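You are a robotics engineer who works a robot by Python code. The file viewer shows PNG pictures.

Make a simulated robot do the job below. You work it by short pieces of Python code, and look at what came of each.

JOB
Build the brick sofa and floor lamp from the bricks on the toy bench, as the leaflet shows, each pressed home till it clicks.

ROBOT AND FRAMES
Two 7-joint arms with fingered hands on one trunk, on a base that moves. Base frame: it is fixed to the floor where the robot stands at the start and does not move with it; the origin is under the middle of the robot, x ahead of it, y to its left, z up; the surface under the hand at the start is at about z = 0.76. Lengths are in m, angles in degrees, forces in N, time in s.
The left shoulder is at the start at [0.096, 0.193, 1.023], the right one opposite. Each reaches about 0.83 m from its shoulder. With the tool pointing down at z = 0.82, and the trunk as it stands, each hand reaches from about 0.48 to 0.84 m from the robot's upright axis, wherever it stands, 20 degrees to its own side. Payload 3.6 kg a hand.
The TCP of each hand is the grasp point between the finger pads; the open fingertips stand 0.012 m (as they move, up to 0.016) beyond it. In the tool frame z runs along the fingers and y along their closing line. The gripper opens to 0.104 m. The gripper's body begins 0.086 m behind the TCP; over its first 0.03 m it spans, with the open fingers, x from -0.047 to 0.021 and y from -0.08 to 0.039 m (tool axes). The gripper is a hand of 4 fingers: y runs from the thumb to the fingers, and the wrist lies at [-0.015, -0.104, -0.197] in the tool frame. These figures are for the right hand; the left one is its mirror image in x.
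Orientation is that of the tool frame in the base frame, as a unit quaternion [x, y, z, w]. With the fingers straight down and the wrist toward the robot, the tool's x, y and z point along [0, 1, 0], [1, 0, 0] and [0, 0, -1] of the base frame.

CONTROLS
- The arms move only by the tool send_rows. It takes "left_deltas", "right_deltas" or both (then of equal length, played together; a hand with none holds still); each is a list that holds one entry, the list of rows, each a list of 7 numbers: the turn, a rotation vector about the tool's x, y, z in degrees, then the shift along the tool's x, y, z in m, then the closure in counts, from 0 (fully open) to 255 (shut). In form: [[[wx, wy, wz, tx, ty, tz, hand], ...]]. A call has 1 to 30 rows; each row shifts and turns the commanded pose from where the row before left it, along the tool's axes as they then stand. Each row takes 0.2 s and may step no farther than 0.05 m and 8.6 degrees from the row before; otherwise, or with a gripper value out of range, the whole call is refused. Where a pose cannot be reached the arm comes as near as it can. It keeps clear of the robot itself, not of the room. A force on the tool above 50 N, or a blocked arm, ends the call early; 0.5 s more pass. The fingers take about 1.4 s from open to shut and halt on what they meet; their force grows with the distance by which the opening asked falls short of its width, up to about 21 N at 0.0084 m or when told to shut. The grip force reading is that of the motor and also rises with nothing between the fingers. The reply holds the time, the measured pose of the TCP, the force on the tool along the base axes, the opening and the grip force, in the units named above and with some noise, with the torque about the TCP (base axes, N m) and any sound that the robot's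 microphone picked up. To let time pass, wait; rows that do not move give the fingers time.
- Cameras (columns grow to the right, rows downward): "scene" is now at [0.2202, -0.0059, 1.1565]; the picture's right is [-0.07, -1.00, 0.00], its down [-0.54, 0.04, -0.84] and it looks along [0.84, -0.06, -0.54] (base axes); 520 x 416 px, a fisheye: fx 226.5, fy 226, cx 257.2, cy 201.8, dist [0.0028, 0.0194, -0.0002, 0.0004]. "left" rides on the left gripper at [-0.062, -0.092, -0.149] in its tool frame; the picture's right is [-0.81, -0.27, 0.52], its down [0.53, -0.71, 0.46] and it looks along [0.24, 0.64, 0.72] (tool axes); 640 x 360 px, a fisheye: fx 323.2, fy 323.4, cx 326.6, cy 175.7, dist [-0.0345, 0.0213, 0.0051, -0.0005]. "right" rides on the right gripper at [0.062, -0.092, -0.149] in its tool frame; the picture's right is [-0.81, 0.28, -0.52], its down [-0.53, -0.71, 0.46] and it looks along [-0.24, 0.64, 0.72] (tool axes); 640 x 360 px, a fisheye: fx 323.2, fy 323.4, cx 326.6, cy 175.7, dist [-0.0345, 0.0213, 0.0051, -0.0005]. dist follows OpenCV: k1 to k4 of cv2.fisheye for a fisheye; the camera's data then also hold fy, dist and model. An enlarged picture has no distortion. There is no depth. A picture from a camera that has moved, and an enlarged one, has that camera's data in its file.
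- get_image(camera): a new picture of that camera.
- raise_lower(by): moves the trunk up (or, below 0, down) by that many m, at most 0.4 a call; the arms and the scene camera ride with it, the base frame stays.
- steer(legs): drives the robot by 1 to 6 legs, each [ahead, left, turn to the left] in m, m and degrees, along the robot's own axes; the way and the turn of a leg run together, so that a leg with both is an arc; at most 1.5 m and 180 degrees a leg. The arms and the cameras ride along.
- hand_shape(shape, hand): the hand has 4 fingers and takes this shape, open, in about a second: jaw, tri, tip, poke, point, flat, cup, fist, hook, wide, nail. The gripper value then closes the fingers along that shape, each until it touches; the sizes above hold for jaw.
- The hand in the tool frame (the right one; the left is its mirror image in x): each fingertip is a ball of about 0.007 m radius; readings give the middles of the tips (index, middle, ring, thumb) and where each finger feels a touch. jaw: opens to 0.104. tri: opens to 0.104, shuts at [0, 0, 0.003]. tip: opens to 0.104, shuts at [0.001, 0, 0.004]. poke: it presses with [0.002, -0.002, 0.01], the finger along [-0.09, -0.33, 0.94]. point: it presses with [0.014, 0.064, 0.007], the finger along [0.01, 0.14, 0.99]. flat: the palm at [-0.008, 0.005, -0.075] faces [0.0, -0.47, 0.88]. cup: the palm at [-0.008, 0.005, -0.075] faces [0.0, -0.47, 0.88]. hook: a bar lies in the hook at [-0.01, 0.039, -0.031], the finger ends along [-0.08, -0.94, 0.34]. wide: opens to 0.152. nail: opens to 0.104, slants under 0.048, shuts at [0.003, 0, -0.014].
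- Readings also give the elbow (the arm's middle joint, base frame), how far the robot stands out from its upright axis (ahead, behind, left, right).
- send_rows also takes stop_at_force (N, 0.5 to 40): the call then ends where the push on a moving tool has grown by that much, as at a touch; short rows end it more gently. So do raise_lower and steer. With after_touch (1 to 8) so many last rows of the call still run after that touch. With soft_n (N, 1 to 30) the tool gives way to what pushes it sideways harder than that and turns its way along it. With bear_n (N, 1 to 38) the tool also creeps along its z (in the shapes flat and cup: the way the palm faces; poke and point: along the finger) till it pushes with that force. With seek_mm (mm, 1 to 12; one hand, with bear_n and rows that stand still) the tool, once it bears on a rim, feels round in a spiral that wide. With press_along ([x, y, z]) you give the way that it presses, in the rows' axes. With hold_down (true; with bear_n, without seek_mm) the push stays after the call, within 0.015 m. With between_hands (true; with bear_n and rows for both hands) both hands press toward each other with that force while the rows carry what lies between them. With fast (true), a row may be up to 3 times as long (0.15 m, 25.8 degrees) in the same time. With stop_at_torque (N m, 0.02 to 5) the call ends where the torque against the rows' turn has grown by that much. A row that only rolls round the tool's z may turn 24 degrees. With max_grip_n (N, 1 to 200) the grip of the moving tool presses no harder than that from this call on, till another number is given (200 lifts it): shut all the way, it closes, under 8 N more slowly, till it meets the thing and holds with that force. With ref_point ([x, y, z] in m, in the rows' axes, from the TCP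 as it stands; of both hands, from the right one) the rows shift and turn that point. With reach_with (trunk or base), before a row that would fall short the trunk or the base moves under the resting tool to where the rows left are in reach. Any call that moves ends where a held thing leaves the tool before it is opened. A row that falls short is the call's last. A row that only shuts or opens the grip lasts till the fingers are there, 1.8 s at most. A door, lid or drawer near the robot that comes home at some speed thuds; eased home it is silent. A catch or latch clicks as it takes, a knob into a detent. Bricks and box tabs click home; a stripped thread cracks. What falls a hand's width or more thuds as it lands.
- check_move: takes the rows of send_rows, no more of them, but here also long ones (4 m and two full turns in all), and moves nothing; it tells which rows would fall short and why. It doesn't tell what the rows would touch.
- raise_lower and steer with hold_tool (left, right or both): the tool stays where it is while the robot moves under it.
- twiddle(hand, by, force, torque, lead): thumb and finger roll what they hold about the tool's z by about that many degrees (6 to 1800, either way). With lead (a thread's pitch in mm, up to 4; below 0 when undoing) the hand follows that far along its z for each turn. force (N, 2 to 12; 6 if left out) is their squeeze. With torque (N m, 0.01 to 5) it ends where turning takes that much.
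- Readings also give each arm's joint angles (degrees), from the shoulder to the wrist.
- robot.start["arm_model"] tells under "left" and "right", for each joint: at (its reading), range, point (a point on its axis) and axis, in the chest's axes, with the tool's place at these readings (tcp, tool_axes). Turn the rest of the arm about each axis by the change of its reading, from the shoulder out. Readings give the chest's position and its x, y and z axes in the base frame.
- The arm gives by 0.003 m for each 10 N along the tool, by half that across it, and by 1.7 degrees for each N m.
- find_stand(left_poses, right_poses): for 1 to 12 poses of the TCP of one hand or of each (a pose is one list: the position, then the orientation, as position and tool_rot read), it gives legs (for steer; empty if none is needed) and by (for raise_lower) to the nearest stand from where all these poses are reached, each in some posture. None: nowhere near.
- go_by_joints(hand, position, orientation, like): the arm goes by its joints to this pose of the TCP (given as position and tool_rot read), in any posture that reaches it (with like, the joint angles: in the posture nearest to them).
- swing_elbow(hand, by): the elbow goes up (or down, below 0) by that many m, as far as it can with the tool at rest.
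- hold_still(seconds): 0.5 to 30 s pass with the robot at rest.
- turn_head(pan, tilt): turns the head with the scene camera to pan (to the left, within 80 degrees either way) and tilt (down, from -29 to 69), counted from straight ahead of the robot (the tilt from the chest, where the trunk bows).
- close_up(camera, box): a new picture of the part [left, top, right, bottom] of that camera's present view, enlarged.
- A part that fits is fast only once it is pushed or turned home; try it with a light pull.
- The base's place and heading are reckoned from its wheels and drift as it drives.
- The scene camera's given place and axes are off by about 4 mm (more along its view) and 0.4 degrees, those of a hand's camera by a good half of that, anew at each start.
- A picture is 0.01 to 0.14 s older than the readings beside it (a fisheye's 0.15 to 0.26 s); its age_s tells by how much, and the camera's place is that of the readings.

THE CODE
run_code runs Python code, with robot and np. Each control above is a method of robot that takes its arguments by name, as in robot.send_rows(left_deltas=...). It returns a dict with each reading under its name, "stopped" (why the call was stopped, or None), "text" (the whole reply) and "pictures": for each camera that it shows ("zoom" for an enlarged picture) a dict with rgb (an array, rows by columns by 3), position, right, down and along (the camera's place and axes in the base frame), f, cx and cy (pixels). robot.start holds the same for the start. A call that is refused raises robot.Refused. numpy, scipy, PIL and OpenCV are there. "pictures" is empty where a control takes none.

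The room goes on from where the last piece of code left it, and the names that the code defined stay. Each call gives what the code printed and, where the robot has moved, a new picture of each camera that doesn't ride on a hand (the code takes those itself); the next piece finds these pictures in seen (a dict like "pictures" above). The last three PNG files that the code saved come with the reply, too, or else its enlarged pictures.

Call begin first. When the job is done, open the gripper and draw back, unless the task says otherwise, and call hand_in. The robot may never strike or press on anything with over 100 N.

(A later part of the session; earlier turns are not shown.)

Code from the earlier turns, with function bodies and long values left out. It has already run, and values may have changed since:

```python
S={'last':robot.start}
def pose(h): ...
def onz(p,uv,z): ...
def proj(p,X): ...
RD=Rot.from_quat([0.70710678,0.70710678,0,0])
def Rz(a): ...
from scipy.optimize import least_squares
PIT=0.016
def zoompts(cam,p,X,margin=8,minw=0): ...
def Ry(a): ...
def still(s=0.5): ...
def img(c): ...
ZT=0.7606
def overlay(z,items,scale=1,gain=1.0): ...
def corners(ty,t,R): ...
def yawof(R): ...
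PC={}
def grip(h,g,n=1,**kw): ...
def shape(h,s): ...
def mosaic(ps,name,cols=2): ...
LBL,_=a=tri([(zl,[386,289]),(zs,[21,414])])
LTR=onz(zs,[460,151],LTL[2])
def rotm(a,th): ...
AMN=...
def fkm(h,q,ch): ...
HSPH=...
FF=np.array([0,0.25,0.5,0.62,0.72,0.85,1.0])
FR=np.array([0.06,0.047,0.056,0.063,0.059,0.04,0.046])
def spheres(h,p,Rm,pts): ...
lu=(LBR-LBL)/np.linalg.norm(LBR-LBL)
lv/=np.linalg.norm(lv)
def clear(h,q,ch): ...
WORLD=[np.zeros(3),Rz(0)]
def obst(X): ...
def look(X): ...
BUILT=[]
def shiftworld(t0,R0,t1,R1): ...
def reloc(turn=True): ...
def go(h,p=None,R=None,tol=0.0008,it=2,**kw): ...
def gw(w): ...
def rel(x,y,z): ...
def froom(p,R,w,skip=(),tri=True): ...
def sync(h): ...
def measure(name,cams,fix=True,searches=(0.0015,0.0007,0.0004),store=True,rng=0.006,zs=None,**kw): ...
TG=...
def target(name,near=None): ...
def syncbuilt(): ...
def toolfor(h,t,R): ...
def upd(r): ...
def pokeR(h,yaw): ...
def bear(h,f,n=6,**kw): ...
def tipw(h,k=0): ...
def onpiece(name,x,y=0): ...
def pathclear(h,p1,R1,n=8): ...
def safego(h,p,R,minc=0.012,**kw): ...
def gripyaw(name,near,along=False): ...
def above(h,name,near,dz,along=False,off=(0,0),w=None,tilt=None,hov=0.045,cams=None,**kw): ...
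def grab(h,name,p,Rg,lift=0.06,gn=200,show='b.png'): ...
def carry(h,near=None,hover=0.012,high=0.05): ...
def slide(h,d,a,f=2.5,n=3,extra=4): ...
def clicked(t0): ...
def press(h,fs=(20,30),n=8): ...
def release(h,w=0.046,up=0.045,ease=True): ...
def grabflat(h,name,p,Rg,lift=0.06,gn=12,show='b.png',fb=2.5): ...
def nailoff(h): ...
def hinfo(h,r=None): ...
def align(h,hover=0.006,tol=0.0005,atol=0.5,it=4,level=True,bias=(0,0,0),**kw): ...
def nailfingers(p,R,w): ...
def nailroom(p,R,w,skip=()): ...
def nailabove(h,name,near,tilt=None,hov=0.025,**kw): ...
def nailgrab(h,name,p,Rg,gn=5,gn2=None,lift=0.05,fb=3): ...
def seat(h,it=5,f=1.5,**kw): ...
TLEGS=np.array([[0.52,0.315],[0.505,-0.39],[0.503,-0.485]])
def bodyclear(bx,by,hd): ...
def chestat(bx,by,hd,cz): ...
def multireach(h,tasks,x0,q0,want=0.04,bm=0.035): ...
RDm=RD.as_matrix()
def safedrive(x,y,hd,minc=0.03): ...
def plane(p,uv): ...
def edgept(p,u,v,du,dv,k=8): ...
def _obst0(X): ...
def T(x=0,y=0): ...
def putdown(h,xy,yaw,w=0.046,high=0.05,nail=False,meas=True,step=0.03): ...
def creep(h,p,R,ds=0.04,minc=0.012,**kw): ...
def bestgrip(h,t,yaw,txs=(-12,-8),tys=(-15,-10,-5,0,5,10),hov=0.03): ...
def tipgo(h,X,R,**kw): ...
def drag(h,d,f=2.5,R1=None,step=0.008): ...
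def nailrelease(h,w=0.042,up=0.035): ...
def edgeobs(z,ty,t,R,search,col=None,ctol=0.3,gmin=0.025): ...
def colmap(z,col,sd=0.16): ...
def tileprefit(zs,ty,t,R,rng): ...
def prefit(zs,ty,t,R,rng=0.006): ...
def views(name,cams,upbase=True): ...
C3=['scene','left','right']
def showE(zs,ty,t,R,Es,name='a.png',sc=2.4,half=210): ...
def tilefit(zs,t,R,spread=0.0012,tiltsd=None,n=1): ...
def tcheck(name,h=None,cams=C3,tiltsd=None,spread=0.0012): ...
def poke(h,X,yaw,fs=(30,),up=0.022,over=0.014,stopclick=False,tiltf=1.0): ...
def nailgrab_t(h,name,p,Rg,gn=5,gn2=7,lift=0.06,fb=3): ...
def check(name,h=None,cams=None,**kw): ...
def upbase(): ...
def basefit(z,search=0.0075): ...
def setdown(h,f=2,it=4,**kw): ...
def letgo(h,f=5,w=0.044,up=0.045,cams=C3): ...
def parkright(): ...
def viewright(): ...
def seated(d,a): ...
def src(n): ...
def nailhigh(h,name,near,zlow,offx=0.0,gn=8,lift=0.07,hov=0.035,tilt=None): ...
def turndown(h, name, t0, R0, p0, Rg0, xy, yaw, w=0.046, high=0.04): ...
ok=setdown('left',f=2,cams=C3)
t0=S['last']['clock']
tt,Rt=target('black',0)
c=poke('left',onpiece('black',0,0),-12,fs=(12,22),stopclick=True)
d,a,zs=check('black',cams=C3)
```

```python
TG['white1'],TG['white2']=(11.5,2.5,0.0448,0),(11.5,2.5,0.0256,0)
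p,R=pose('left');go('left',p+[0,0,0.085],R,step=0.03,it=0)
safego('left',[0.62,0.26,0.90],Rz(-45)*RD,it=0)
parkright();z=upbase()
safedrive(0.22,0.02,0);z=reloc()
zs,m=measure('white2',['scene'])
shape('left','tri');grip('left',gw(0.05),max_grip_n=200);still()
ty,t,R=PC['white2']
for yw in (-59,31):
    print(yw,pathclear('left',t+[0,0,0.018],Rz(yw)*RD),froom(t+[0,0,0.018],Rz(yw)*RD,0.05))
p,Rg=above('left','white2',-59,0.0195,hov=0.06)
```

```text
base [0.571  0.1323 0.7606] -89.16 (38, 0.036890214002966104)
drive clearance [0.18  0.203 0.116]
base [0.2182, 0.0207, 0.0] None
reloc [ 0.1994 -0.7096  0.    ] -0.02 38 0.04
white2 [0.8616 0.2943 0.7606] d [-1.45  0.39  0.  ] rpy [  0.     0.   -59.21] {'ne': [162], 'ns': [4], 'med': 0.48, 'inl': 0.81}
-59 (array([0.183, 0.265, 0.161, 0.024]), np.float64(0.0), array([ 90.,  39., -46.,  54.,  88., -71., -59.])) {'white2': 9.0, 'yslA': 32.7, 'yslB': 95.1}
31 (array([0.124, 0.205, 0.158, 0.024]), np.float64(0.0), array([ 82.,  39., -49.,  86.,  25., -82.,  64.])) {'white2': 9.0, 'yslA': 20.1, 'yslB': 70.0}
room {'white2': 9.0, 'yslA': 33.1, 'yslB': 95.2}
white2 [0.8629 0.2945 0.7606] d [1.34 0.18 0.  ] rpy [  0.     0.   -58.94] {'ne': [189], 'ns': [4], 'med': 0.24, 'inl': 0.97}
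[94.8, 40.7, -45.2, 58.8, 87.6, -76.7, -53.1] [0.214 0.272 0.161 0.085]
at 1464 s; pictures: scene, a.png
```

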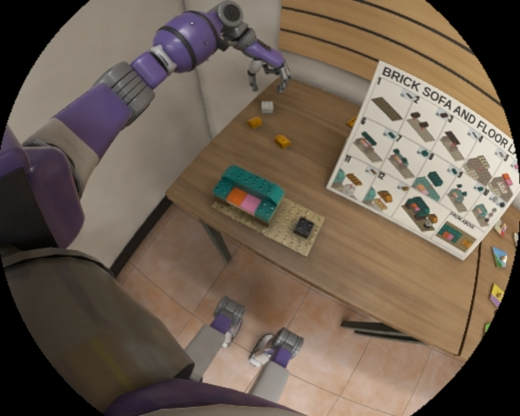

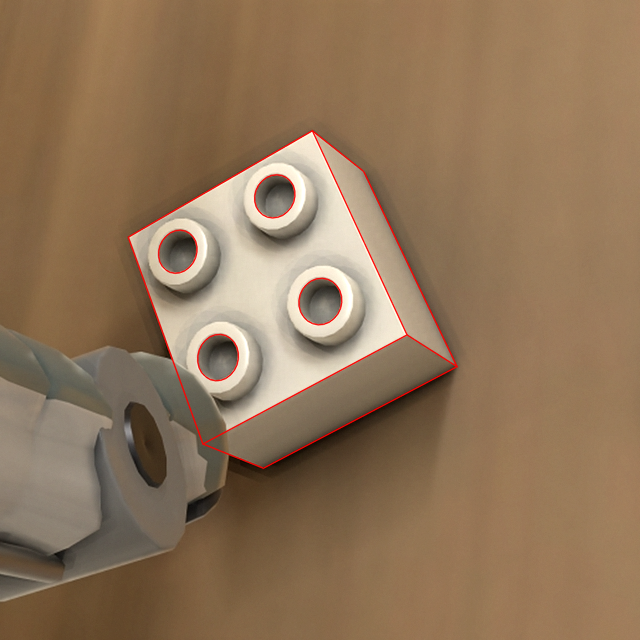

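```python
zs=grab('left','white2',p-[0,0,0.001],Rg,lift=0.11)
assert S['last']['left_grip_width']>0.02
safego('left',[0.76,0.22,0.89],Rz(-20)*RD,step=0.03,it=0)
safedrive(0.07,0.0,0);z=reloc()
viewright()
sync('left');tt,Rt=target('white2',0);pp,RR=toolfor('left',tt+[0,0,0.085],Rt)
safego('left',pp,RR,step=0.03,it=0)
carry('left',near=0,hover=0.012,high=0.04)
d,a=align('left',hover=0.007,it=3,cams=C3,tol=0.0006)
```

```text
at [ 0.3 -0.8  1.7] [-0.4, -0.4, 0.9]
w 0.0236 20.4 [-0.24, -0.62, 0.14] [[-0.0094, 0.012, 0.0044], [0.009, 0.0142, 0.004], None, [0.0003, -0.0178, 0.0026]]
white2 [0.8627 0.2975 0.8712] d [-0.6   0.55  2.56] rpy [  0.42   0.95 -61.87] {'ne': [144], 'ns': [4], 'med': 0.34, 'inl': 0.81}
 in hand [ 0.07 -3.94 17.54] [ 0.76  0.88 -3.33]
drive clearance [0.137 0.203 0.116]
base [0.0728, -0.0036, 0.2] None
reloc [-0.4533  0.1606  0.    ] 0.01 38 0.07
[83.9, 30.8, -65.0, 119.7, 24.7, -97.5, 72.6] [0.082 0.162 0.436 0.06 ]
white2 off target mm [-0.56  0.5   9.51] deg [ 0.21 -0.61  0.99] {'ne': [127, 128, 145], 'ns': [0, 3, 4], 'med': 0.46, 'inl': 0.8}
white2 off target mm [0.51 0.7  7.01] deg [-0.06  0.12  0.34] {'ne': [118, 131, 144], 'ns': [0, 3, 4], 'med': 0.53, 'inl': 0.81}
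white2 off target mm [0.49 0.88 7.02] deg [-0.03  0.09  0.08] {'ne': [122, 134, 145], 'ns': [0, 3, 4], 'med': 0.56, 'inl': 0.81}
white2 off target mm [-0.26 -0.41  7.09] deg [-0.08  0.23  0.11] {'ne': [125, 131, 139], 'ns': [0, 3, 4], 'med': 0.46, 'inl': 0.76}
at 1493 s; pictures: scene, b.png, a.png
```

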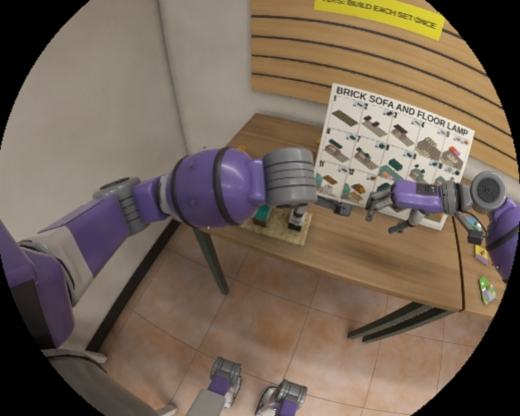

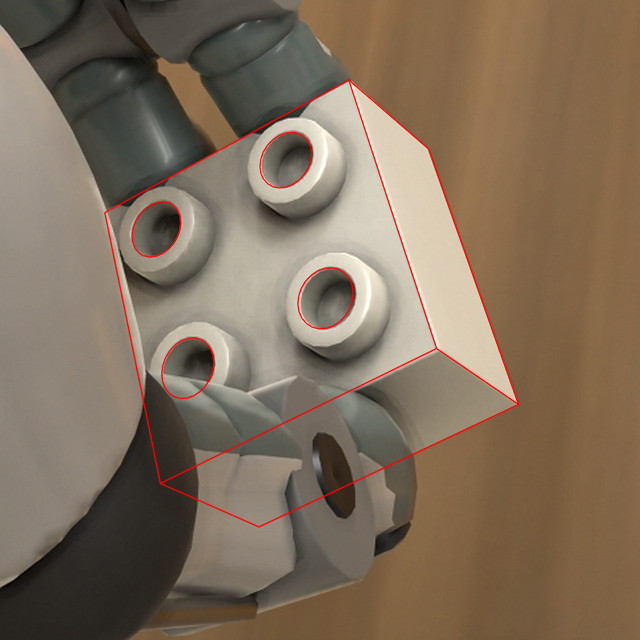

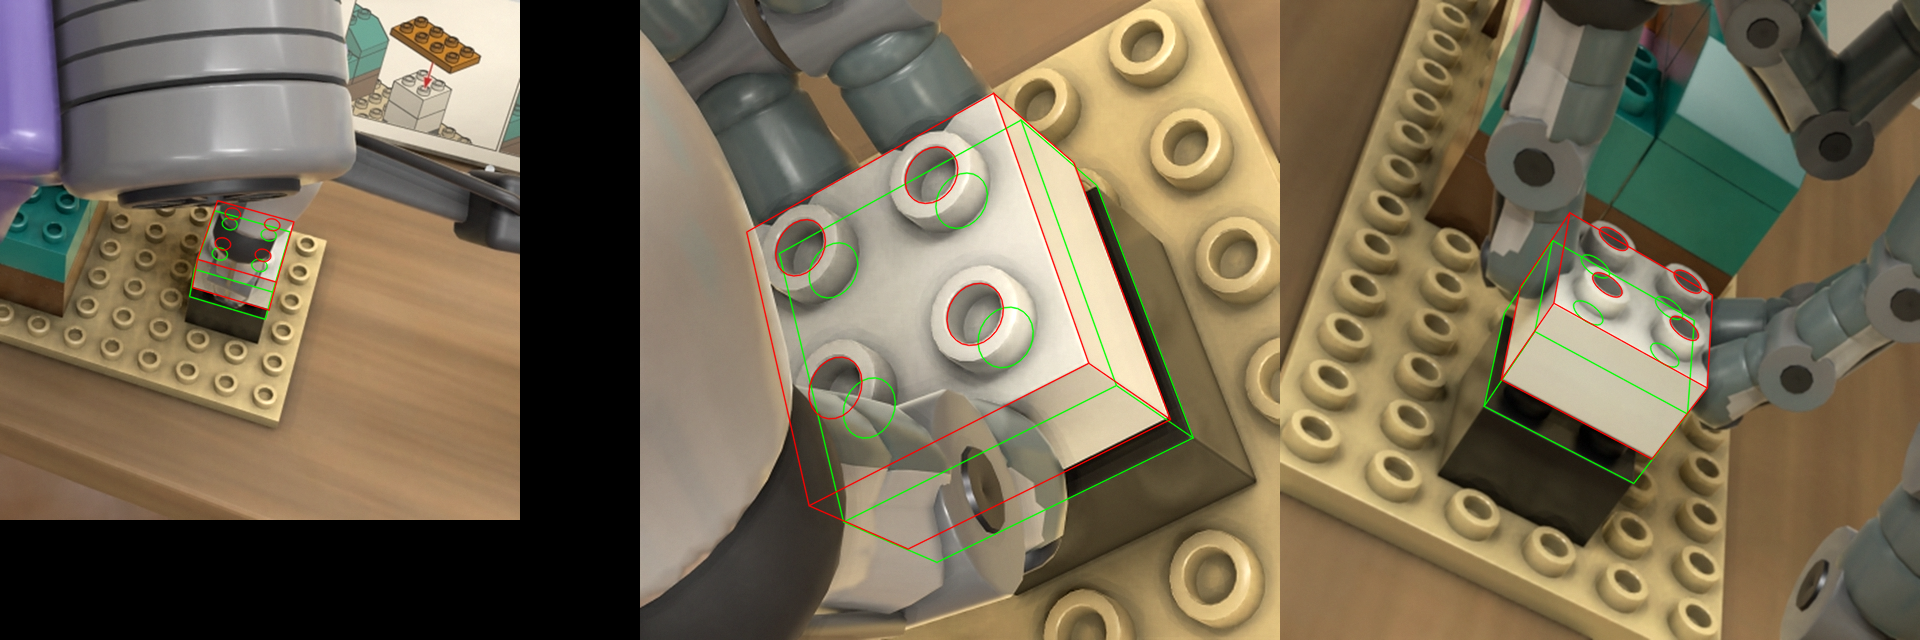

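```python
ok=setdown('left',f=2,cams=C3)
if ok:
    t0=S['last']['clock']
    for f in (8,15,20):
        bear('left',f,n=8);d,a,zs=check('white2','left',cams=C3)
        if clicked(t0) or np.linalg.norm(a[:2])>5 or d[2]<0.0004: break
```

```text
bear 2 moved [-0.8  0.4 -3. ] F [0.1, 0.9, 1.2] T [0.03, -0.03, 0.05] None
 base moved [ 0.16 -1.07  0.  ] -0.15 (28, 0.07267344141578747)
white2 off target mm [-0.01  0.05  3.6 ] deg [ 0.46  0.34 -0.81] {'ne': [115, 134, 138], 'ns': [0, 4, 4], 'med': 0.45, 'inl': 0.81}
slide moved [-0.3 -0.3 -0.4] F [0.1, 0.4, 1.3] None
white2 off target mm [0.2  0.12 3.01] deg [0.07 0.39 0.12] {'ne': [130, 141, 146], 'ns': [0, 4, 4], 'med': 0.52, 'inl': 0.75}
seated True
bear 8 moved [ 0.6 -0.7 -1.4] F [0.0, 1.0, 7.9] T [-0.01, 0.0, -0.03] None
white2 off target mm [0.05 0.02 2.71] deg [0.58 0.69 0.29] {'ne': [130, 134, 140], 'ns': [0, 4, 4], 'med': 0.41, 'inl': 0.77}
  >> 1500.5 ['heard: click']
bear 15 moved [-0.5  1.7 -2.4] F [-2.4, 0.4, 14.3] T [0.0, -0.02, -0.05] None
white2 off target mm [ 0.21  0.13 -0.25] deg [ 0.45 -0.12  0.17] {'ne': [116, 128, 144], 'ns': [0, 4, 4], 'med': 0.37, 'inl': 0.82}
at 1501 s; pictures: scene, a.png
```

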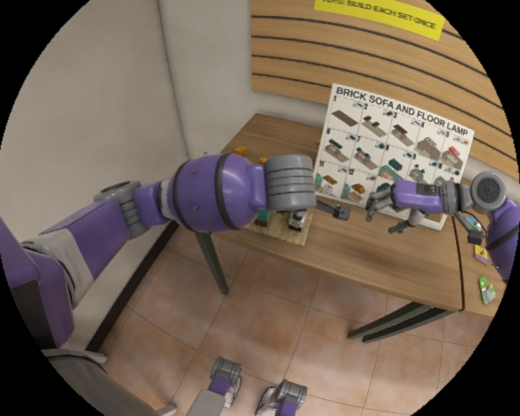

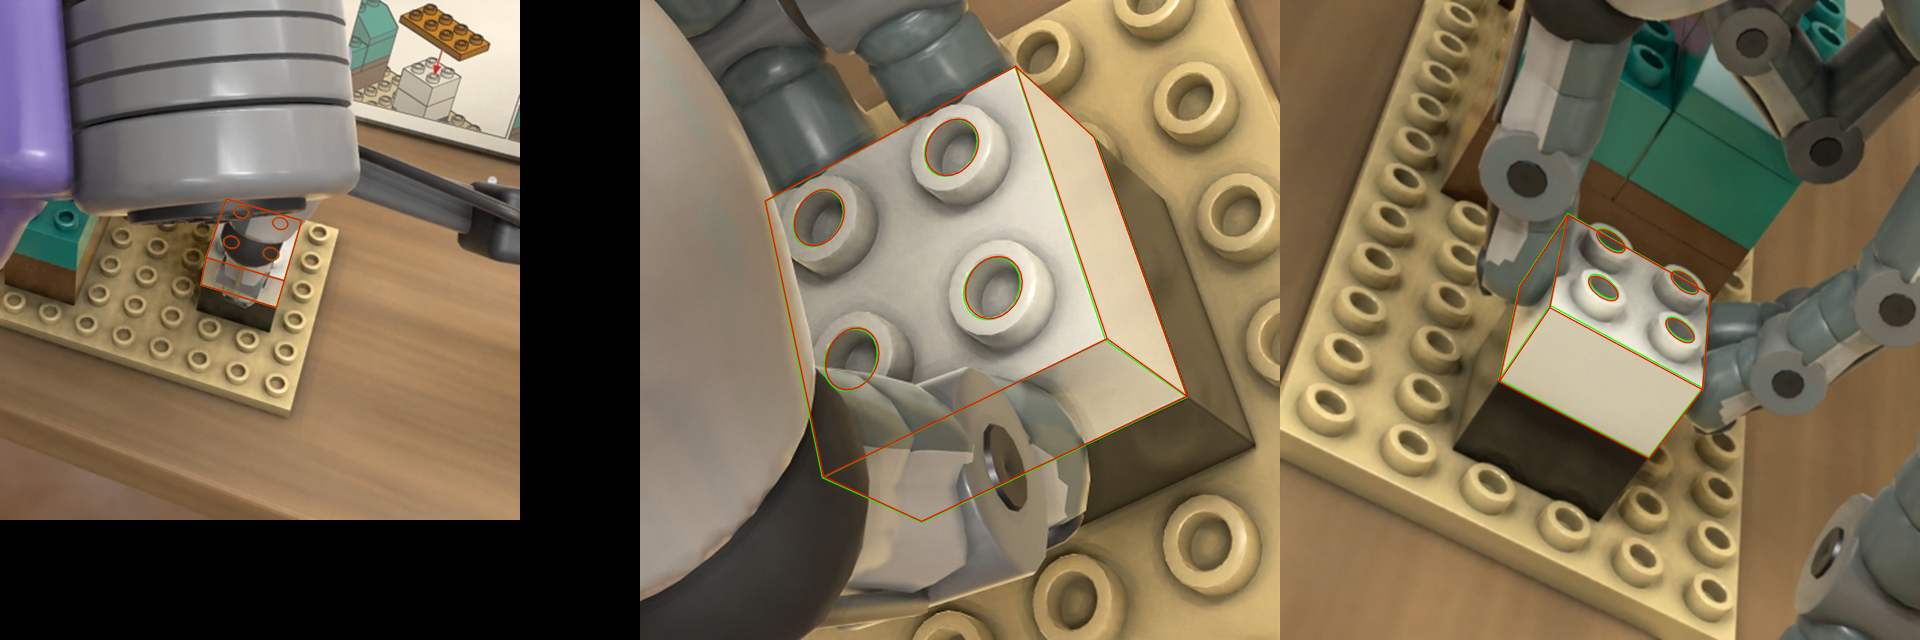

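```python
release('left',w=0.046,up=0.07)
d,a,zs=check('white2',cams=C3)
if abs(d[2])<0.0007: BUILT.append('white2');syncbuilt()
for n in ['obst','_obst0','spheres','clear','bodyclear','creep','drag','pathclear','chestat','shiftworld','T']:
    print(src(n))
```

```text
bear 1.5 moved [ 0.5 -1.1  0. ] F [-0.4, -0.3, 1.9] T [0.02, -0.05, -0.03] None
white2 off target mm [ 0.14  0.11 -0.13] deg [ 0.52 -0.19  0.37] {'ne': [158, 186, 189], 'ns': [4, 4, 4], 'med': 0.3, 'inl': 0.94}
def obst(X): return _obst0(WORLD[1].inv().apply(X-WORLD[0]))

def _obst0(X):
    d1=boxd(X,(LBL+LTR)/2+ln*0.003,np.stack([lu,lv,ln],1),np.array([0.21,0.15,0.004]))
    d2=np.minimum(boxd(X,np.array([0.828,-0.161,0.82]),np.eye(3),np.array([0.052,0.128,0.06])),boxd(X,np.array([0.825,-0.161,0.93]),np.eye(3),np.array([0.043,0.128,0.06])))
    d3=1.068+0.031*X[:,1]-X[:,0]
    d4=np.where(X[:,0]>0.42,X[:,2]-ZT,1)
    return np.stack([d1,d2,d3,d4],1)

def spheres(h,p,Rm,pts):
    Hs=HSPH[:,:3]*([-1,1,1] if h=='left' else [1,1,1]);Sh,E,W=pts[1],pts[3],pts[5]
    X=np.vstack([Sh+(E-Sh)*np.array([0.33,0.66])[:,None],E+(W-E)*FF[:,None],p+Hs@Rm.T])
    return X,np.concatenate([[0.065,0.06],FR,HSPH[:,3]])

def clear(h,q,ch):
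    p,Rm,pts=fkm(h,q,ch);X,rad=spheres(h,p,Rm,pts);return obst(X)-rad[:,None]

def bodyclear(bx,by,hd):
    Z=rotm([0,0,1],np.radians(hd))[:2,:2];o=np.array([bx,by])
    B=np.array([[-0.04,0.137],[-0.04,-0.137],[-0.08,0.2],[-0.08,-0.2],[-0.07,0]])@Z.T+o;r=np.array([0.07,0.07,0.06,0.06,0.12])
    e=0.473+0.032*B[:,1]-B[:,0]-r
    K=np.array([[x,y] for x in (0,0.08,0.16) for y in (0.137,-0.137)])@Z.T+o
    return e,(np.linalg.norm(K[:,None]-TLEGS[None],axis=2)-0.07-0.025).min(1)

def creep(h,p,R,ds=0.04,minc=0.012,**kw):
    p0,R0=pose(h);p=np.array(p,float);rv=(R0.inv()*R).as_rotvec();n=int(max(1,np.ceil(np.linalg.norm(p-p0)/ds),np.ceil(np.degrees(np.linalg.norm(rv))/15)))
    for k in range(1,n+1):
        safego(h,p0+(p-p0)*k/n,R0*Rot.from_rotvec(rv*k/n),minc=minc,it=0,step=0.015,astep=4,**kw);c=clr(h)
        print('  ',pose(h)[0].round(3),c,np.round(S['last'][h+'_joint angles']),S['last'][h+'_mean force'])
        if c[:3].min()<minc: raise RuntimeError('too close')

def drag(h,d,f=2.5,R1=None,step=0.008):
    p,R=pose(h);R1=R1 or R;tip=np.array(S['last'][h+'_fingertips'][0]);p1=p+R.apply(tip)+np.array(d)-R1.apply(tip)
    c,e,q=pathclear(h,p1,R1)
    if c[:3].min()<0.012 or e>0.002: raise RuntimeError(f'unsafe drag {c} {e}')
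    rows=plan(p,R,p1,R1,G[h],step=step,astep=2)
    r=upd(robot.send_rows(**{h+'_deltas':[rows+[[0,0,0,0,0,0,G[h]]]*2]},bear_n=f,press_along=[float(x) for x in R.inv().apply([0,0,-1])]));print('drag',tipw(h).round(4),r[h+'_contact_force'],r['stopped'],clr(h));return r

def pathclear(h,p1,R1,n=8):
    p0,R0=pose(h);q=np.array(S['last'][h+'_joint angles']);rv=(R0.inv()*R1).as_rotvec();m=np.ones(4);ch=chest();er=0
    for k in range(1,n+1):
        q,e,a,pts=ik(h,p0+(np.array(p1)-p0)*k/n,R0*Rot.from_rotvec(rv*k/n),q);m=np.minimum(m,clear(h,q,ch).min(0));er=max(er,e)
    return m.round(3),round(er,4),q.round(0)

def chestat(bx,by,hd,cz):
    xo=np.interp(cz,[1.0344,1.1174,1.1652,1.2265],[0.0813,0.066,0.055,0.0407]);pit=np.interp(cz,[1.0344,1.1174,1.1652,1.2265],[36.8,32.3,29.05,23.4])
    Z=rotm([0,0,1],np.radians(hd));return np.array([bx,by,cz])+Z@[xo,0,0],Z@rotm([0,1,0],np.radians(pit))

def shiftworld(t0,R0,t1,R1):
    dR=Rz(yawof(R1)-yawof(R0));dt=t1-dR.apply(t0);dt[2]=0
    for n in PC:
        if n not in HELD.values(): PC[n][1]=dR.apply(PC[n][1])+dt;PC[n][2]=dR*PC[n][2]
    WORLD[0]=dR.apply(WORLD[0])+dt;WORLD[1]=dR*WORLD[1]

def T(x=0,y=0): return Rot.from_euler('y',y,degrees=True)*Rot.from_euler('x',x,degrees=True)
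at 1507 s; pictures: scene, a.png
```

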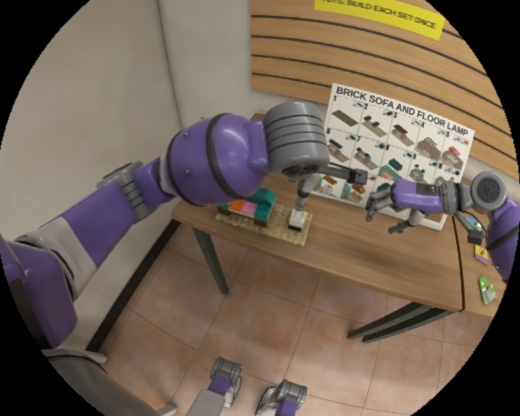

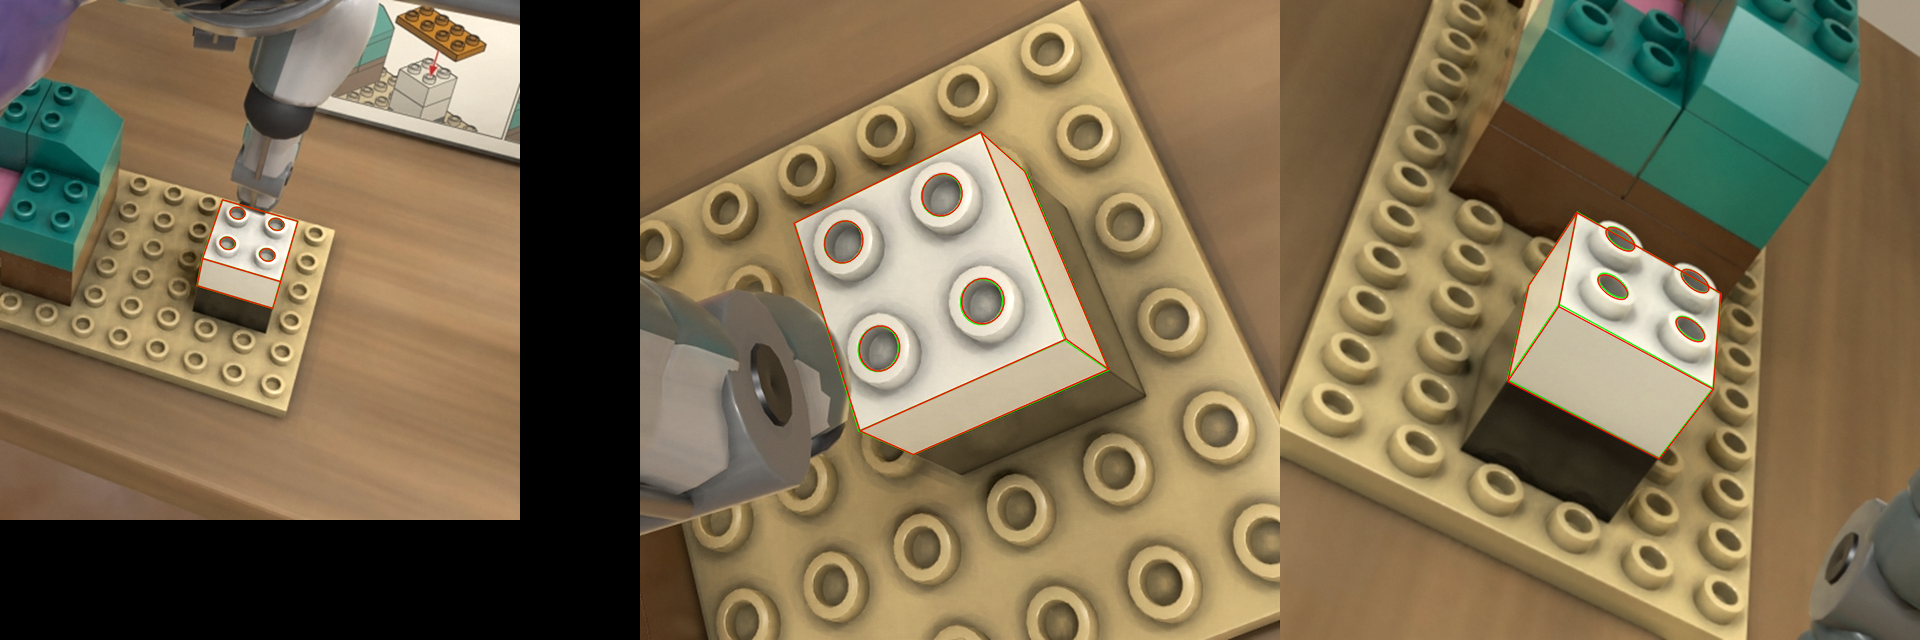

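```python
t=PC['white1'][1];print(t,yawof(PC['white1'][2]),WORLD[0],yawof(WORLD[1]),TLEGS)
print(HSPH,FF,FR)
print(AMN['right']['rg'])
q0=[90,40,-60,60,90,-70,-60]
for x0 in ([0.36,-0.35,0,1.117],[0.34,-0.2,0,1.117],[0.36,-0.6,20,1.117],[0.3,-0.45,10,1.117]):
    tasks=[(t+[0,0,0.018],87,7,10),(t+[0,0,0.06],87,10,10),(np.array([0.96,-0.42,0.85]),75,12,12)]
    x=multireach('right',tasks,x0,q0)
```

```text
[ 0.9655 -0.2208  0.7606] -3.225726011026642 [-0.0015 -0.0061  0.    ] 0.3203390248148992 [[ 0.52   0.315]
 [ 0.505 -0.39 ]
 [ 0.503 -0.485]]
[[-0.015 -0.071 -0.153  0.042]
 [-0.015 -0.045 -0.12   0.04 ]
 [-0.028 -0.015 -0.095  0.026]
 [ 0.    -0.015 -0.095  0.026]
 [-0.028  0.015 -0.075  0.02 ]
 [ 0.003  0.015 -0.075  0.02 ]
 [ 0.062 -0.092 -0.149  0.024]
 [ 0.035 -0.083 -0.15   0.018]
 [ 0.    -0.045 -0.07   0.022]
 [ 0.    -0.046 -0.02   0.011]
 [ 0.009  0.046 -0.04   0.011]
 [-0.009  0.046 -0.04   0.011]
 [ 0.009  0.043 -0.015  0.009]
 [-0.009  0.043 -0.015  0.009]
 [-0.025 -0.005 -0.052  0.012]] [0.   0.25 0.5  0.62 0.72 0.85 1.  ] [0.06  0.047 0.056 0.063 0.059 0.04  0.046]
[[ -66.  170.]
 [ -23.  147.]
 [-147.  147.]
 [   2.  144.]
 [-164.  164.]
 [-115.  115.]
 [-172.  172.]]
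cost 2.71 stand [ 0.362 -0.16  16.977  1.09 ] [np.float64(0.029), np.float64(0.03)]
   87 [ 86.  53. -52.  78. 107. -68. -58.  -7.   5.] [0.008 0.032 0.023 0.021] elb [ 0.74 -0.49  0.97] err 0.0003
   87 [ 92.  57. -57.  81. 114. -67. -57. -10.   5.] [0.004 0.037 0.024 0.06 ] elb [ 0.74 -0.51  0.99] err 0.0005
   75 [ 75.  75. -34.  81. 109. -77. -60.   0.   1.] [0.102 0.107 0.044 0.095] elb [ 0.67 -0.58  1.02] err 0.0
cost 2.71 stand [ 0.362 -0.16  17.014  1.09 ] [np.float64(0.029), np.float64(0.03)]
   87 [ 86.  53. -52.  78. 107. -68. -58.  -7.   5.] [0.008 0.032 0.023 0.021] elb [ 0.74 -0.49  0.97] err 0.0003
   87 [ 92.  57. -57.  81. 114. -67. -57. -10.   5.] [0.004 0.037 0.024 0.06 ] elb [ 0.74 -0.51  0.99] err 0.0005
   75 [ 76.  76. -35.  81. 110. -77. -60.   0.   1.] [0.102 0.107 0.044 0.095] elb [ 0.67 -0.58  1.02] err 0.0
cost 1.43 stand [ 0.315 -0.577 32.11   1.09 ] [np.float64(0.027), np.float64(0.03)]
   87 [108.  11. -72.  32.  98. -48. -50.  -7.  -4.] [0.016 0.019 0.049 0.021] elb [ 0.76 -0.56  1.  ] err 0.0007
   87 [112.  13. -77.  33. 110. -50. -49. -10.  -0.] [0.02  0.03  0.038 0.06 ] elb [ 0.77 -0.57  1.02] err 0.0005
   75 [ 94.  45. -48.  83.  76. -70. -16.   0.   0.] [0.102 0.107 0.045 0.095] elb [ 0.78 -0.75  0.98] err 0.0
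cost 2.71 stand [ 0.362 -0.16  17.015  1.09 ] [np.float64(0.029), np.float64(0.03)]
   87 [ 86.  53. -52.  78. 107. -68. -58.  -7.   5.] [0.008 0.032 0.023 0.021] elb [ 0.74 -0.49  0.97] err 0.0003
   87 [ 92.  57. -57.  81. 114. -67. -57. -10.   5.] [0.004 0.037 0.024 0.06 ] elb [ 0.74 -0.51  0.99] err 0.0005
   75 [ 73.  75. -31.  82. 109. -77. -60.   0.   0.] [0.102 0.107 0.045 0.095] elb [ 0.67 -0.58  1.02] err 0.0
at 1507 s; pictures: none, as the robot has not moved
```

```python
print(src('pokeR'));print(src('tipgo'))
for x0 in ([0.36,-0.16,17,1.1],[0.31,-0.58,32,1.1],[0.36,-0.7,10,1.117],[0.28,-0.44,0,1.117]):
    tasks=[(t+[0,0,0.03],87,26,10),(t+[0,0,0.06],87,26,10),(np.array([0.95,-0.37,0.79]),80,26,10)]
    x=multireach('right',tasks,x0,q0,want=0.05,bm=0.045)
```

```text
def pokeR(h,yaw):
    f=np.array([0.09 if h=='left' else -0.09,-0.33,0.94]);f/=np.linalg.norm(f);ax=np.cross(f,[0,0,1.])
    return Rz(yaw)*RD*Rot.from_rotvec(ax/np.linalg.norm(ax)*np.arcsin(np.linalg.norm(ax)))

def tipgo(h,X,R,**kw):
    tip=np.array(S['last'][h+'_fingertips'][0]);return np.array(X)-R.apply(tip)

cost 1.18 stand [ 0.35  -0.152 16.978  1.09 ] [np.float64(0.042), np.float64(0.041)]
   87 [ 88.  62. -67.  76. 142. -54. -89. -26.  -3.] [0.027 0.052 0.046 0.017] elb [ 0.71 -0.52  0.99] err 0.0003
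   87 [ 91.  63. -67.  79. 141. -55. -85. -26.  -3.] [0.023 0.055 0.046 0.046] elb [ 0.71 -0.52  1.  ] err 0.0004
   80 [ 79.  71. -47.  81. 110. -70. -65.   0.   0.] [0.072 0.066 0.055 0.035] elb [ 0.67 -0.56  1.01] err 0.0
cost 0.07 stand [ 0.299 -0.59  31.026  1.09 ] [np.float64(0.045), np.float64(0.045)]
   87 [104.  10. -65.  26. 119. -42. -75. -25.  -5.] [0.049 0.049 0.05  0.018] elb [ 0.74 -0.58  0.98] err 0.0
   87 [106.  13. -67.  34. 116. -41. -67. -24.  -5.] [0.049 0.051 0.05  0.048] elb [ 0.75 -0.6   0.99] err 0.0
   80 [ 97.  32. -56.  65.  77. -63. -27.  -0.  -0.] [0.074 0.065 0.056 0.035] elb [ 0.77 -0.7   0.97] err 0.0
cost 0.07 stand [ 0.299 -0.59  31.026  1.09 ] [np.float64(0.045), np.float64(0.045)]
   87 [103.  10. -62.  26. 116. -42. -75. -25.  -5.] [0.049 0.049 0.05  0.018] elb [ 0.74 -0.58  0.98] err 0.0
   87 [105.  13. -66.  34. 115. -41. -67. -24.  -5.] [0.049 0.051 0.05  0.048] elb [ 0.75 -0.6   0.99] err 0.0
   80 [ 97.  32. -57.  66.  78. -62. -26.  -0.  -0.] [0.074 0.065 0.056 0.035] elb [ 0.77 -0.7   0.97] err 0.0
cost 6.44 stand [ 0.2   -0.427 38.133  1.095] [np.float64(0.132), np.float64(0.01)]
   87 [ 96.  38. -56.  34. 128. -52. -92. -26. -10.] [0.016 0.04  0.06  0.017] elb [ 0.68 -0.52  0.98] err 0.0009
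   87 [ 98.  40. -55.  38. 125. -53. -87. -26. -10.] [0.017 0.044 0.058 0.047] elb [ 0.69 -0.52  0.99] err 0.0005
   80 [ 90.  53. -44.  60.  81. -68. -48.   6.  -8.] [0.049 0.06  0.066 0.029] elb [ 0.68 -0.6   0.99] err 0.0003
at 1507 s; pictures: none, as the robot has not moved
```

```python
def multireach2(h,tasks,x0,q0,want=0.05,bm=0.04,q4=38,cz=None):
    # tasks: (point,(yawlo,yawhi),(txlo,txhi),(tylo,tyhi))
    rg=AMN[h]['rg'];n=len(tasks);cz=cz or S['last']['chest position'][2]
    def f(x):
        ch=chestat(*x[:3],cz);e,k=bodyclear(*x[:3]);o=[np.maximum(bm-e,0)*120,np.maximum(bm-k,0)*120,[x[2]*0.002]]
        for i,(tgt,*_) in enumerate(tasks):
            y=x[3+10*i:13+10*i];p,Rm,pts=fkm(h,y[:7],ch);Rt=rotm([0,0,1],np.radians(y[7]))@RDm@rotm([0,1,0],np.radians(y[9]))@rotm([1,0,0],np.radians(y[8]))
            X,rad=spheres(h,p,Rm,pts);d=obst(X)-rad[:,None];D=Rm.T@Rt
            o+=[(p-tgt)*300,np.array([D[2,1]-D[1,2],D[0,2]-D[2,0],D[1,0]-D[0,1]])*15,[(3-np.trace(D))*10],np.maximum(want-d[:,:3],0).ravel()*30,np.maximum(0.004-d[:,3],0)*60,y[8:10]*0.003]
        return np.concatenate(o)
    lo=[0.1,-0.9,-45];hi=[0.43,0.25,60];xs=list(x0)
    for tgt,yw,tx,ty in tasks:
        l=rg[:,0]+8;l[3]=q4;lo+=[*l,yw[0],tx[0],ty[0]];hi+=[*(rg[:,1]-8),yw[1],tx[1],ty[1]];xs+=[*q0,np.mean(yw),np.mean(tx),np.mean(ty)]
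    s=least_squares(f,np.clip(xs,np.array(lo)+1e-3,np.array(hi)-1e-3),bounds=(lo,hi),x_scale=[0.05,0.05,10]+[10]*10*n,max_nfev=60);x=s.x;ch=chestat(*x[:3],cz)
    print('cost',round(s.cost,2),'stand',x[:3].round(3),[a.min().round(3) for a in bodyclear(*x[:3])])
    for i in range(n):
        y=x[3+10*i:13+10*i];p,Rm,pts=fkm(h,y[:7],ch);print('  ',y.round(0),clear(h,y[:7],ch).min(0).round(3),'elb',pts[3].round(2),'err',np.linalg.norm(p-tasks[i][0]).round(4))
    return x
for x0 in ([0.36,-0.16,17],[0.31,-0.58,32],[0.36,-0.7,25]):
    tasks=[(t+[0,0,0.03],(60,115),(-32,-15),(-15,15)),(t+[0,0,0.06],(60,115),(-32,-15),(-15,15)),(np.array([0.95,-0.36,0.779]),(86,88),(-5,0),(-5,5))]
    x=multireach2('right',tasks,x0,q0)
```

```text
cost 0.49 stand [ 0.348 -0.157 18.742] [np.float64(0.039), np.float64(0.039)]
   [ 84.  61. -69.  71. 155. -53. -98.  84. -32.   0.] [0.033 0.053 0.046 0.011] elb [ 0.71 -0.51  1.  ] err 0.0002
   [ 85.  64. -68.  75. 153. -52. -92.  83. -32.   2.] [0.03  0.055 0.046 0.041] elb [ 0.7  -0.52  1.01] err 0.0002
   [ 79.  69. -54.  75. 115. -68. -76.  87.  -2.  -0.] [0.066 0.057 0.05  0.026] elb [ 0.68 -0.55  1.02] err 0.0
cost 0.02 stand [ 0.304 -0.585 31.054] [np.float64(0.04), np.float64(0.04)]
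   [ 92.  14. -54.  38. 114. -31. -68.  77. -32.   2.] [0.066 0.047 0.051 0.012] elb [ 0.74 -0.61  0.96] err 0.0001
   [ 99.  15. -60.  38. 110. -38. -66.  85. -27.  -5.] [0.052 0.05  0.052 0.046] elb [ 0.75 -0.6   0.99] err 0.0
   [ 96.  29. -59.  57.  84. -60. -39.  86.  -0.  -0.] [0.081 0.057 0.051 0.024] elb [ 0.76 -0.68  0.99] err 0.0
cost 0.02 stand [ 0.304 -0.585 31.054] [np.float64(0.04), np.float64(0.04)]
   [ 93.  15. -60.  38. 120. -30. -70.  77. -32.   2.] [0.067 0.047 0.051 0.012] elb [ 0.74 -0.61  0.97] err 0.0001
   [ 98.  14. -58.  38. 108. -38. -66.  85. -27.  -5.] [0.052 0.05  0.052 0.046] elb [ 0.75 -0.6   0.99] err 0.0
   [ 94.  28. -56.  58.  81. -62. -39.  86.  -0.  -0.] [0.082 0.057 0.051 0.025] elb [ 0.76 -0.68  0.98] err 0.0
at 1507 s; pictures: none, as the robot has not moved
```

```python
def parkleft():
    p,R=pose('left');hd=S['last']['robot x, y, heading'][2]
    if p[2]<0.89: go('left',[p[0],p[1],0.90],R,step=0.03,it=0)
    if np.linalg.norm(p[:2]-rel(0.29,0.37,0)[:2])>0.2: safego('left',rel(0.45,0.25,0.92),Rz(-25+hd)*RD,it=0)
    safego('left',rel(0.29,0.37,0.93),Rz(-30+hd)*RD,it=0)
parkleft();parkright()
look(PC['base'][1]);z=upbase()
upd(robot.turn_head(pan=-60.,tilt=55.));still();p1=img('scene')
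upd(robot.turn_head(pan=-79.,tilt=35.));still();p2=img('scene')
mosaic([p1['rgb'],p2['rgb']],'a.png')
print({k:v for k,v in S['last'].items() if 'stand' in k or 'out' in k})
```

```text
base [0.5707 0.1307 0.7606] -89.36 (36, 0.05793382221239085)
{'stands out': [0.355, 0.277, 0.531, 0.538]}
at 1522 s; pictures: scene, a.png
```

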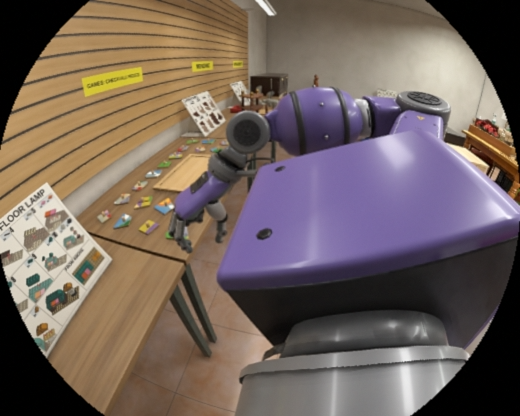

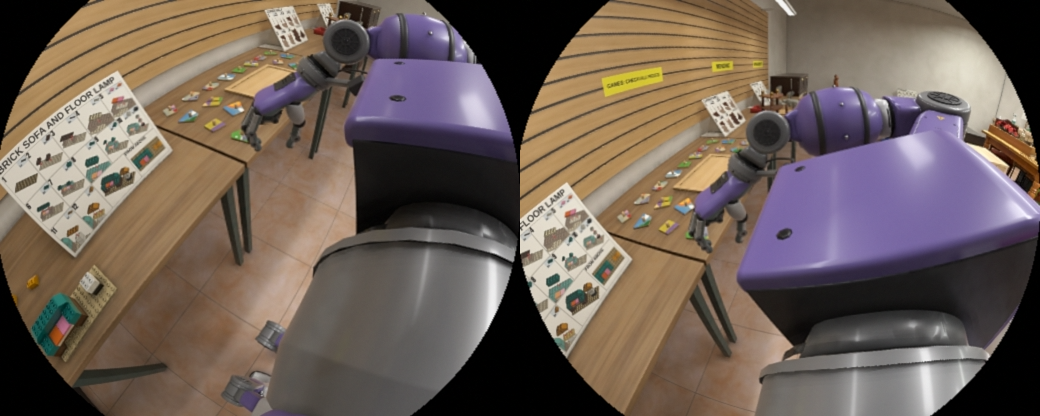

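```python
safedrive(0.03,-0.05,-45)
upd(robot.turn_head(pan=-45.,tilt=40.));still();p1=img('scene')
upd(robot.turn_head(pan=-30.,tilt=60.));still();p2=img('scene')
mosaic([p1['rgb'],p2['rgb']],'a.png')
```

```text
drive clearance [0.231 0.332 0.245]
base [0.0298, -0.0466, -44.0] None
at 1529 s; pictures: scene, a.png
```

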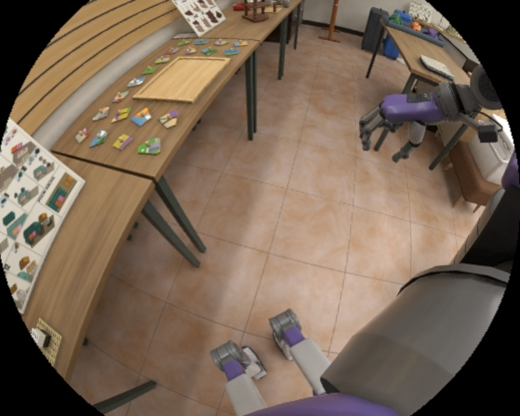

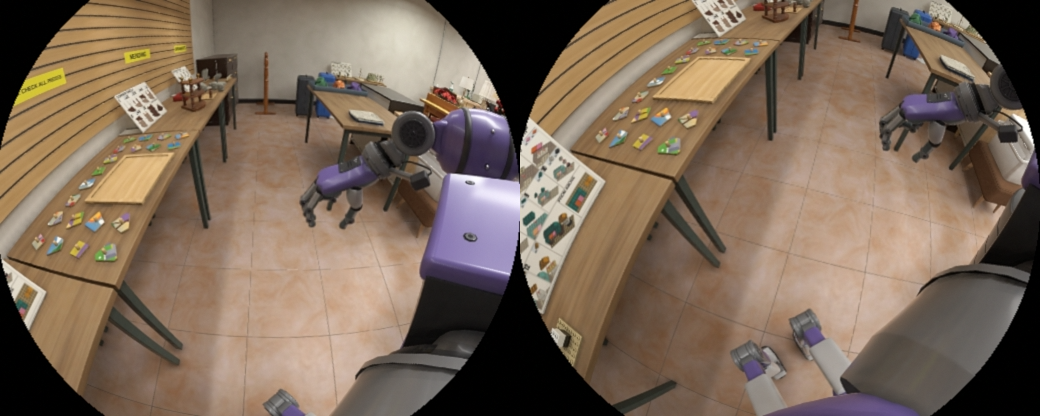

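```python
for uv in ((431,169),(474,211),(366,78),(456,203),(252,138)):
    print(uv,onz(p2,uv,0.0).round(2))
for uv in ((349,129),(390,133)): print(uv,onz(p1,uv,0.75).round(2))
for uv in ((106,253),(95,222),(74,247),(55,247),(38,241),(123,218)): print('puzzle',uv,onz(p1,uv,0.765).round(2))
```

```text
(431, 169) [-1.02 -1.59  0.  ]
(474, 211) [-1.47 -1.29 -0.  ]
(366, 78) [-0.46 -2.91  0.  ]
(456, 203) [-1.25 -1.31  0.  ]
(252, 138) [ 0.52 -1.39  0.  ]
(349, 129) [-0.44 -1.52  0.75]
(390, 133) [-0.76 -1.54  0.75]
puzzle (106, 253) [ 0.55 -0.53  0.76]
puzzle (95, 222) [ 0.68 -0.65  0.76]
puzzle (74, 247) [ 0.7  -0.54  0.77]
puzzle (55, 247) [ 0.79 -0.52  0.76]
puzzle (38, 241) [ 0.91 -0.54  0.76]
puzzle (123, 218) [ 0.56 -0.68  0.76]
at 1529 s; pictures: none, as the robot has not moved
```

```python
def drive2(x,y,hd):
    # pure shift, then pure turn
    b=S['last']['robot x, y, heading']
    if np.hypot(x-b[0],y-b[1])>0.004: safedrive(x,y,b[2])
    b=S['last']['robot x, y, heading']
    if abs(hd-b[2])>0.7: safedrive(b[0],b[1],hd)
drive2(0.12,-0.69,31)
safedrive(0.24,-0.62,31)
look(PC['base'][1]);p=img('scene');z=zoompts('scene',p,corners(*PC['base']),margin=10)
mosaic([overlay(z,[PC[n] for n in ['base','white2','tealB','t22B']])],'a.png')
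```

```text
drive clearance [0.197 0.7   0.108]
base [0.1085, -0.6932, -43.7] None
drive clearance [0.24  0.448 0.141]
base [0.1089, -0.6882, 29.8] None
drive clearance [0.383 0.314 0.084]
base [0.2399, -0.6218, 31.2] None
at 1541 s; pictures: scene, a.png
```

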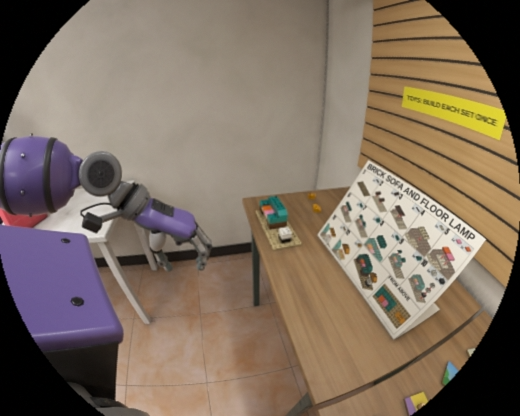

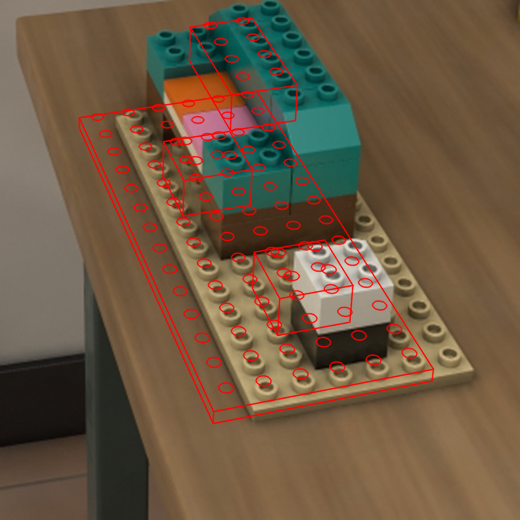

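```python
ty,t0,R0=PC['base']
def fitcorners(z,pairs):
    A=np.array([[(a)*PIT*7,(b)*PIT*3,0.0064] for a,b,_ in pairs]);uv=np.array([u for *_,u in pairs],float)
    s=least_squares(lambda x:(proj(z,np.array([x[0],x[1],ZT])+Rz(x[2]).apply(A))-uv).ravel(),[t0[0],t0[1],yawof(R0)],x_scale=[0.01,0.01,1]);print(s.x,s.fun.round(1));return np.array([s.x[0],s.x[1],ZT]),Rz(s.x[2])
t1,R1=fitcorners(z,[(1,-1,(250,405)),(1,1,(473,371)),(-1,-1,(115,115))])
shiftworld(t0.copy(),R0,t1,R1)
z=reloc()
def leafcorners():
    c=(LBL+LTR)/2;X=np.array([c+a*0.21*lu+b*0.15*lv for a,b in ((-1,-1),(1,-1),(1,1),(-1,1))]);return WORLD[1].apply(X)+WORLD[0]
def leafcheck(cam='scene',name='b.png'):
    p=img(cam);X=leafcorners();zl=zoompts(cam,p,X,margin=8);im=zl['rgb'].copy();uv=proj(zl,X)
    import cv2
    cv2.polylines(im,[(uv*16).astype(np.int32)],True,(255,0,0),1,cv2.LINE_AA,4);return im
ov=overlay(z,[PC[n] for n in ['base','white2','tealB','t22B']])
look([0.78,-0.16,0.88])
mosaic([ov,leafcheck()],'a.png');print(WORLD[0],yawof(WORLD[1]))
```

```text
[  0.5881   0.1278 -90.4256] [ 0.5  3.3 -1.3 -2.4  1.  -1.2]
reloc [-0.3075 -0.8027  0.    ] 0.47 32 0.09
[ 0.0142 -0.0038  0.    ] -0.2738813785945665
at 1544 s; pictures: scene, a.png
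```

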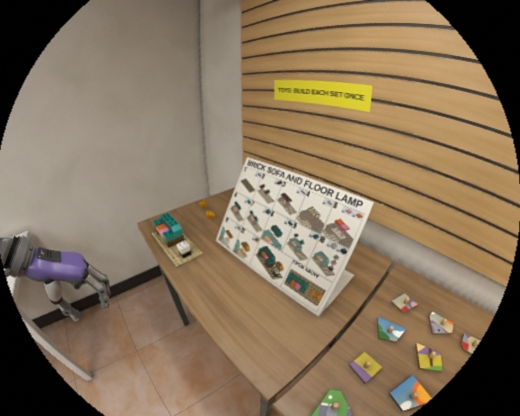

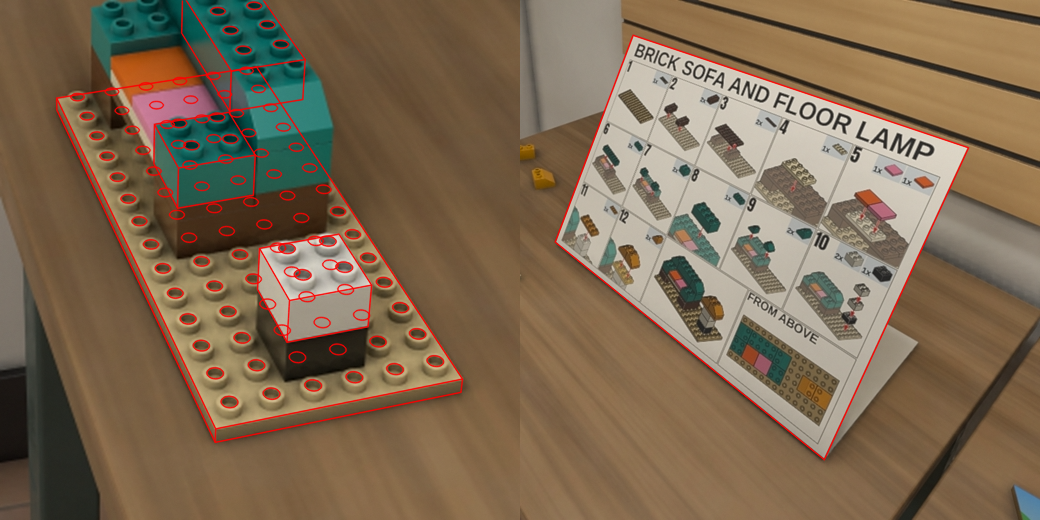

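```python
safedrive(0.308,-0.586,30.6);z=reloc()
look([0.85,-0.35,0.85]);lc=leafcheck()
shape('right','poke');still(1)
Rd=Rz(80)*RD*T(-27,-3)
print(pose('right')[0],S['last']['right_joint angles'],PC['white1'][1])
P1=np.array([0.93,-0.52,0.88]);P2=np.array([0.965,-0.42,0.86])
print(pathclear('right',P1,Rz(70)*RD*T(-15,0)))
mosaic([overlay(z,[PC[n] for n in ['base','white2']]),lc],'a.png')
```

```text
drive clearance [0.331 0.258 0.034]
  >> 1547.3 ['stops so far: 1', "stopped in leg 1: the robot was blocked (the scanner: something stands in the base's way); the commanded pose is now the measured one"]
base [0.2689, -0.6086, 30.7] stopped in leg 1: the robot was blocked (the scanner: something stands in the base's way); the commanded pose is now the measured one
  >> 1548.7 ['stops so far: 1']
  >> 1549.2 ['stops so far: 1']
reloc [ 0.0199 -0.0541  0.    ] 0.0 32 0.11
  >> 1550.7 ['stops so far: 1']
  >> 1551.2 ['stops so far: 1']
  >> 1552.8 ['stops so far: 1']
  >> 1553.8 ['stops so far: 1']
[ 0.7081 -0.7764  0.9274] [101.1, 128.8, -74.4, 136.8, 116.2, -45.8, -29.8] [ 0.9789 -0.2286  0.7606]
(array([0.14 , 0.182, 0.089, 0.116]), np.float64(0.0), array([ 98.,  65., -68.,  91.,  98., -41., -24.]))
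at 1554 s; pictures: scene, a.png
```

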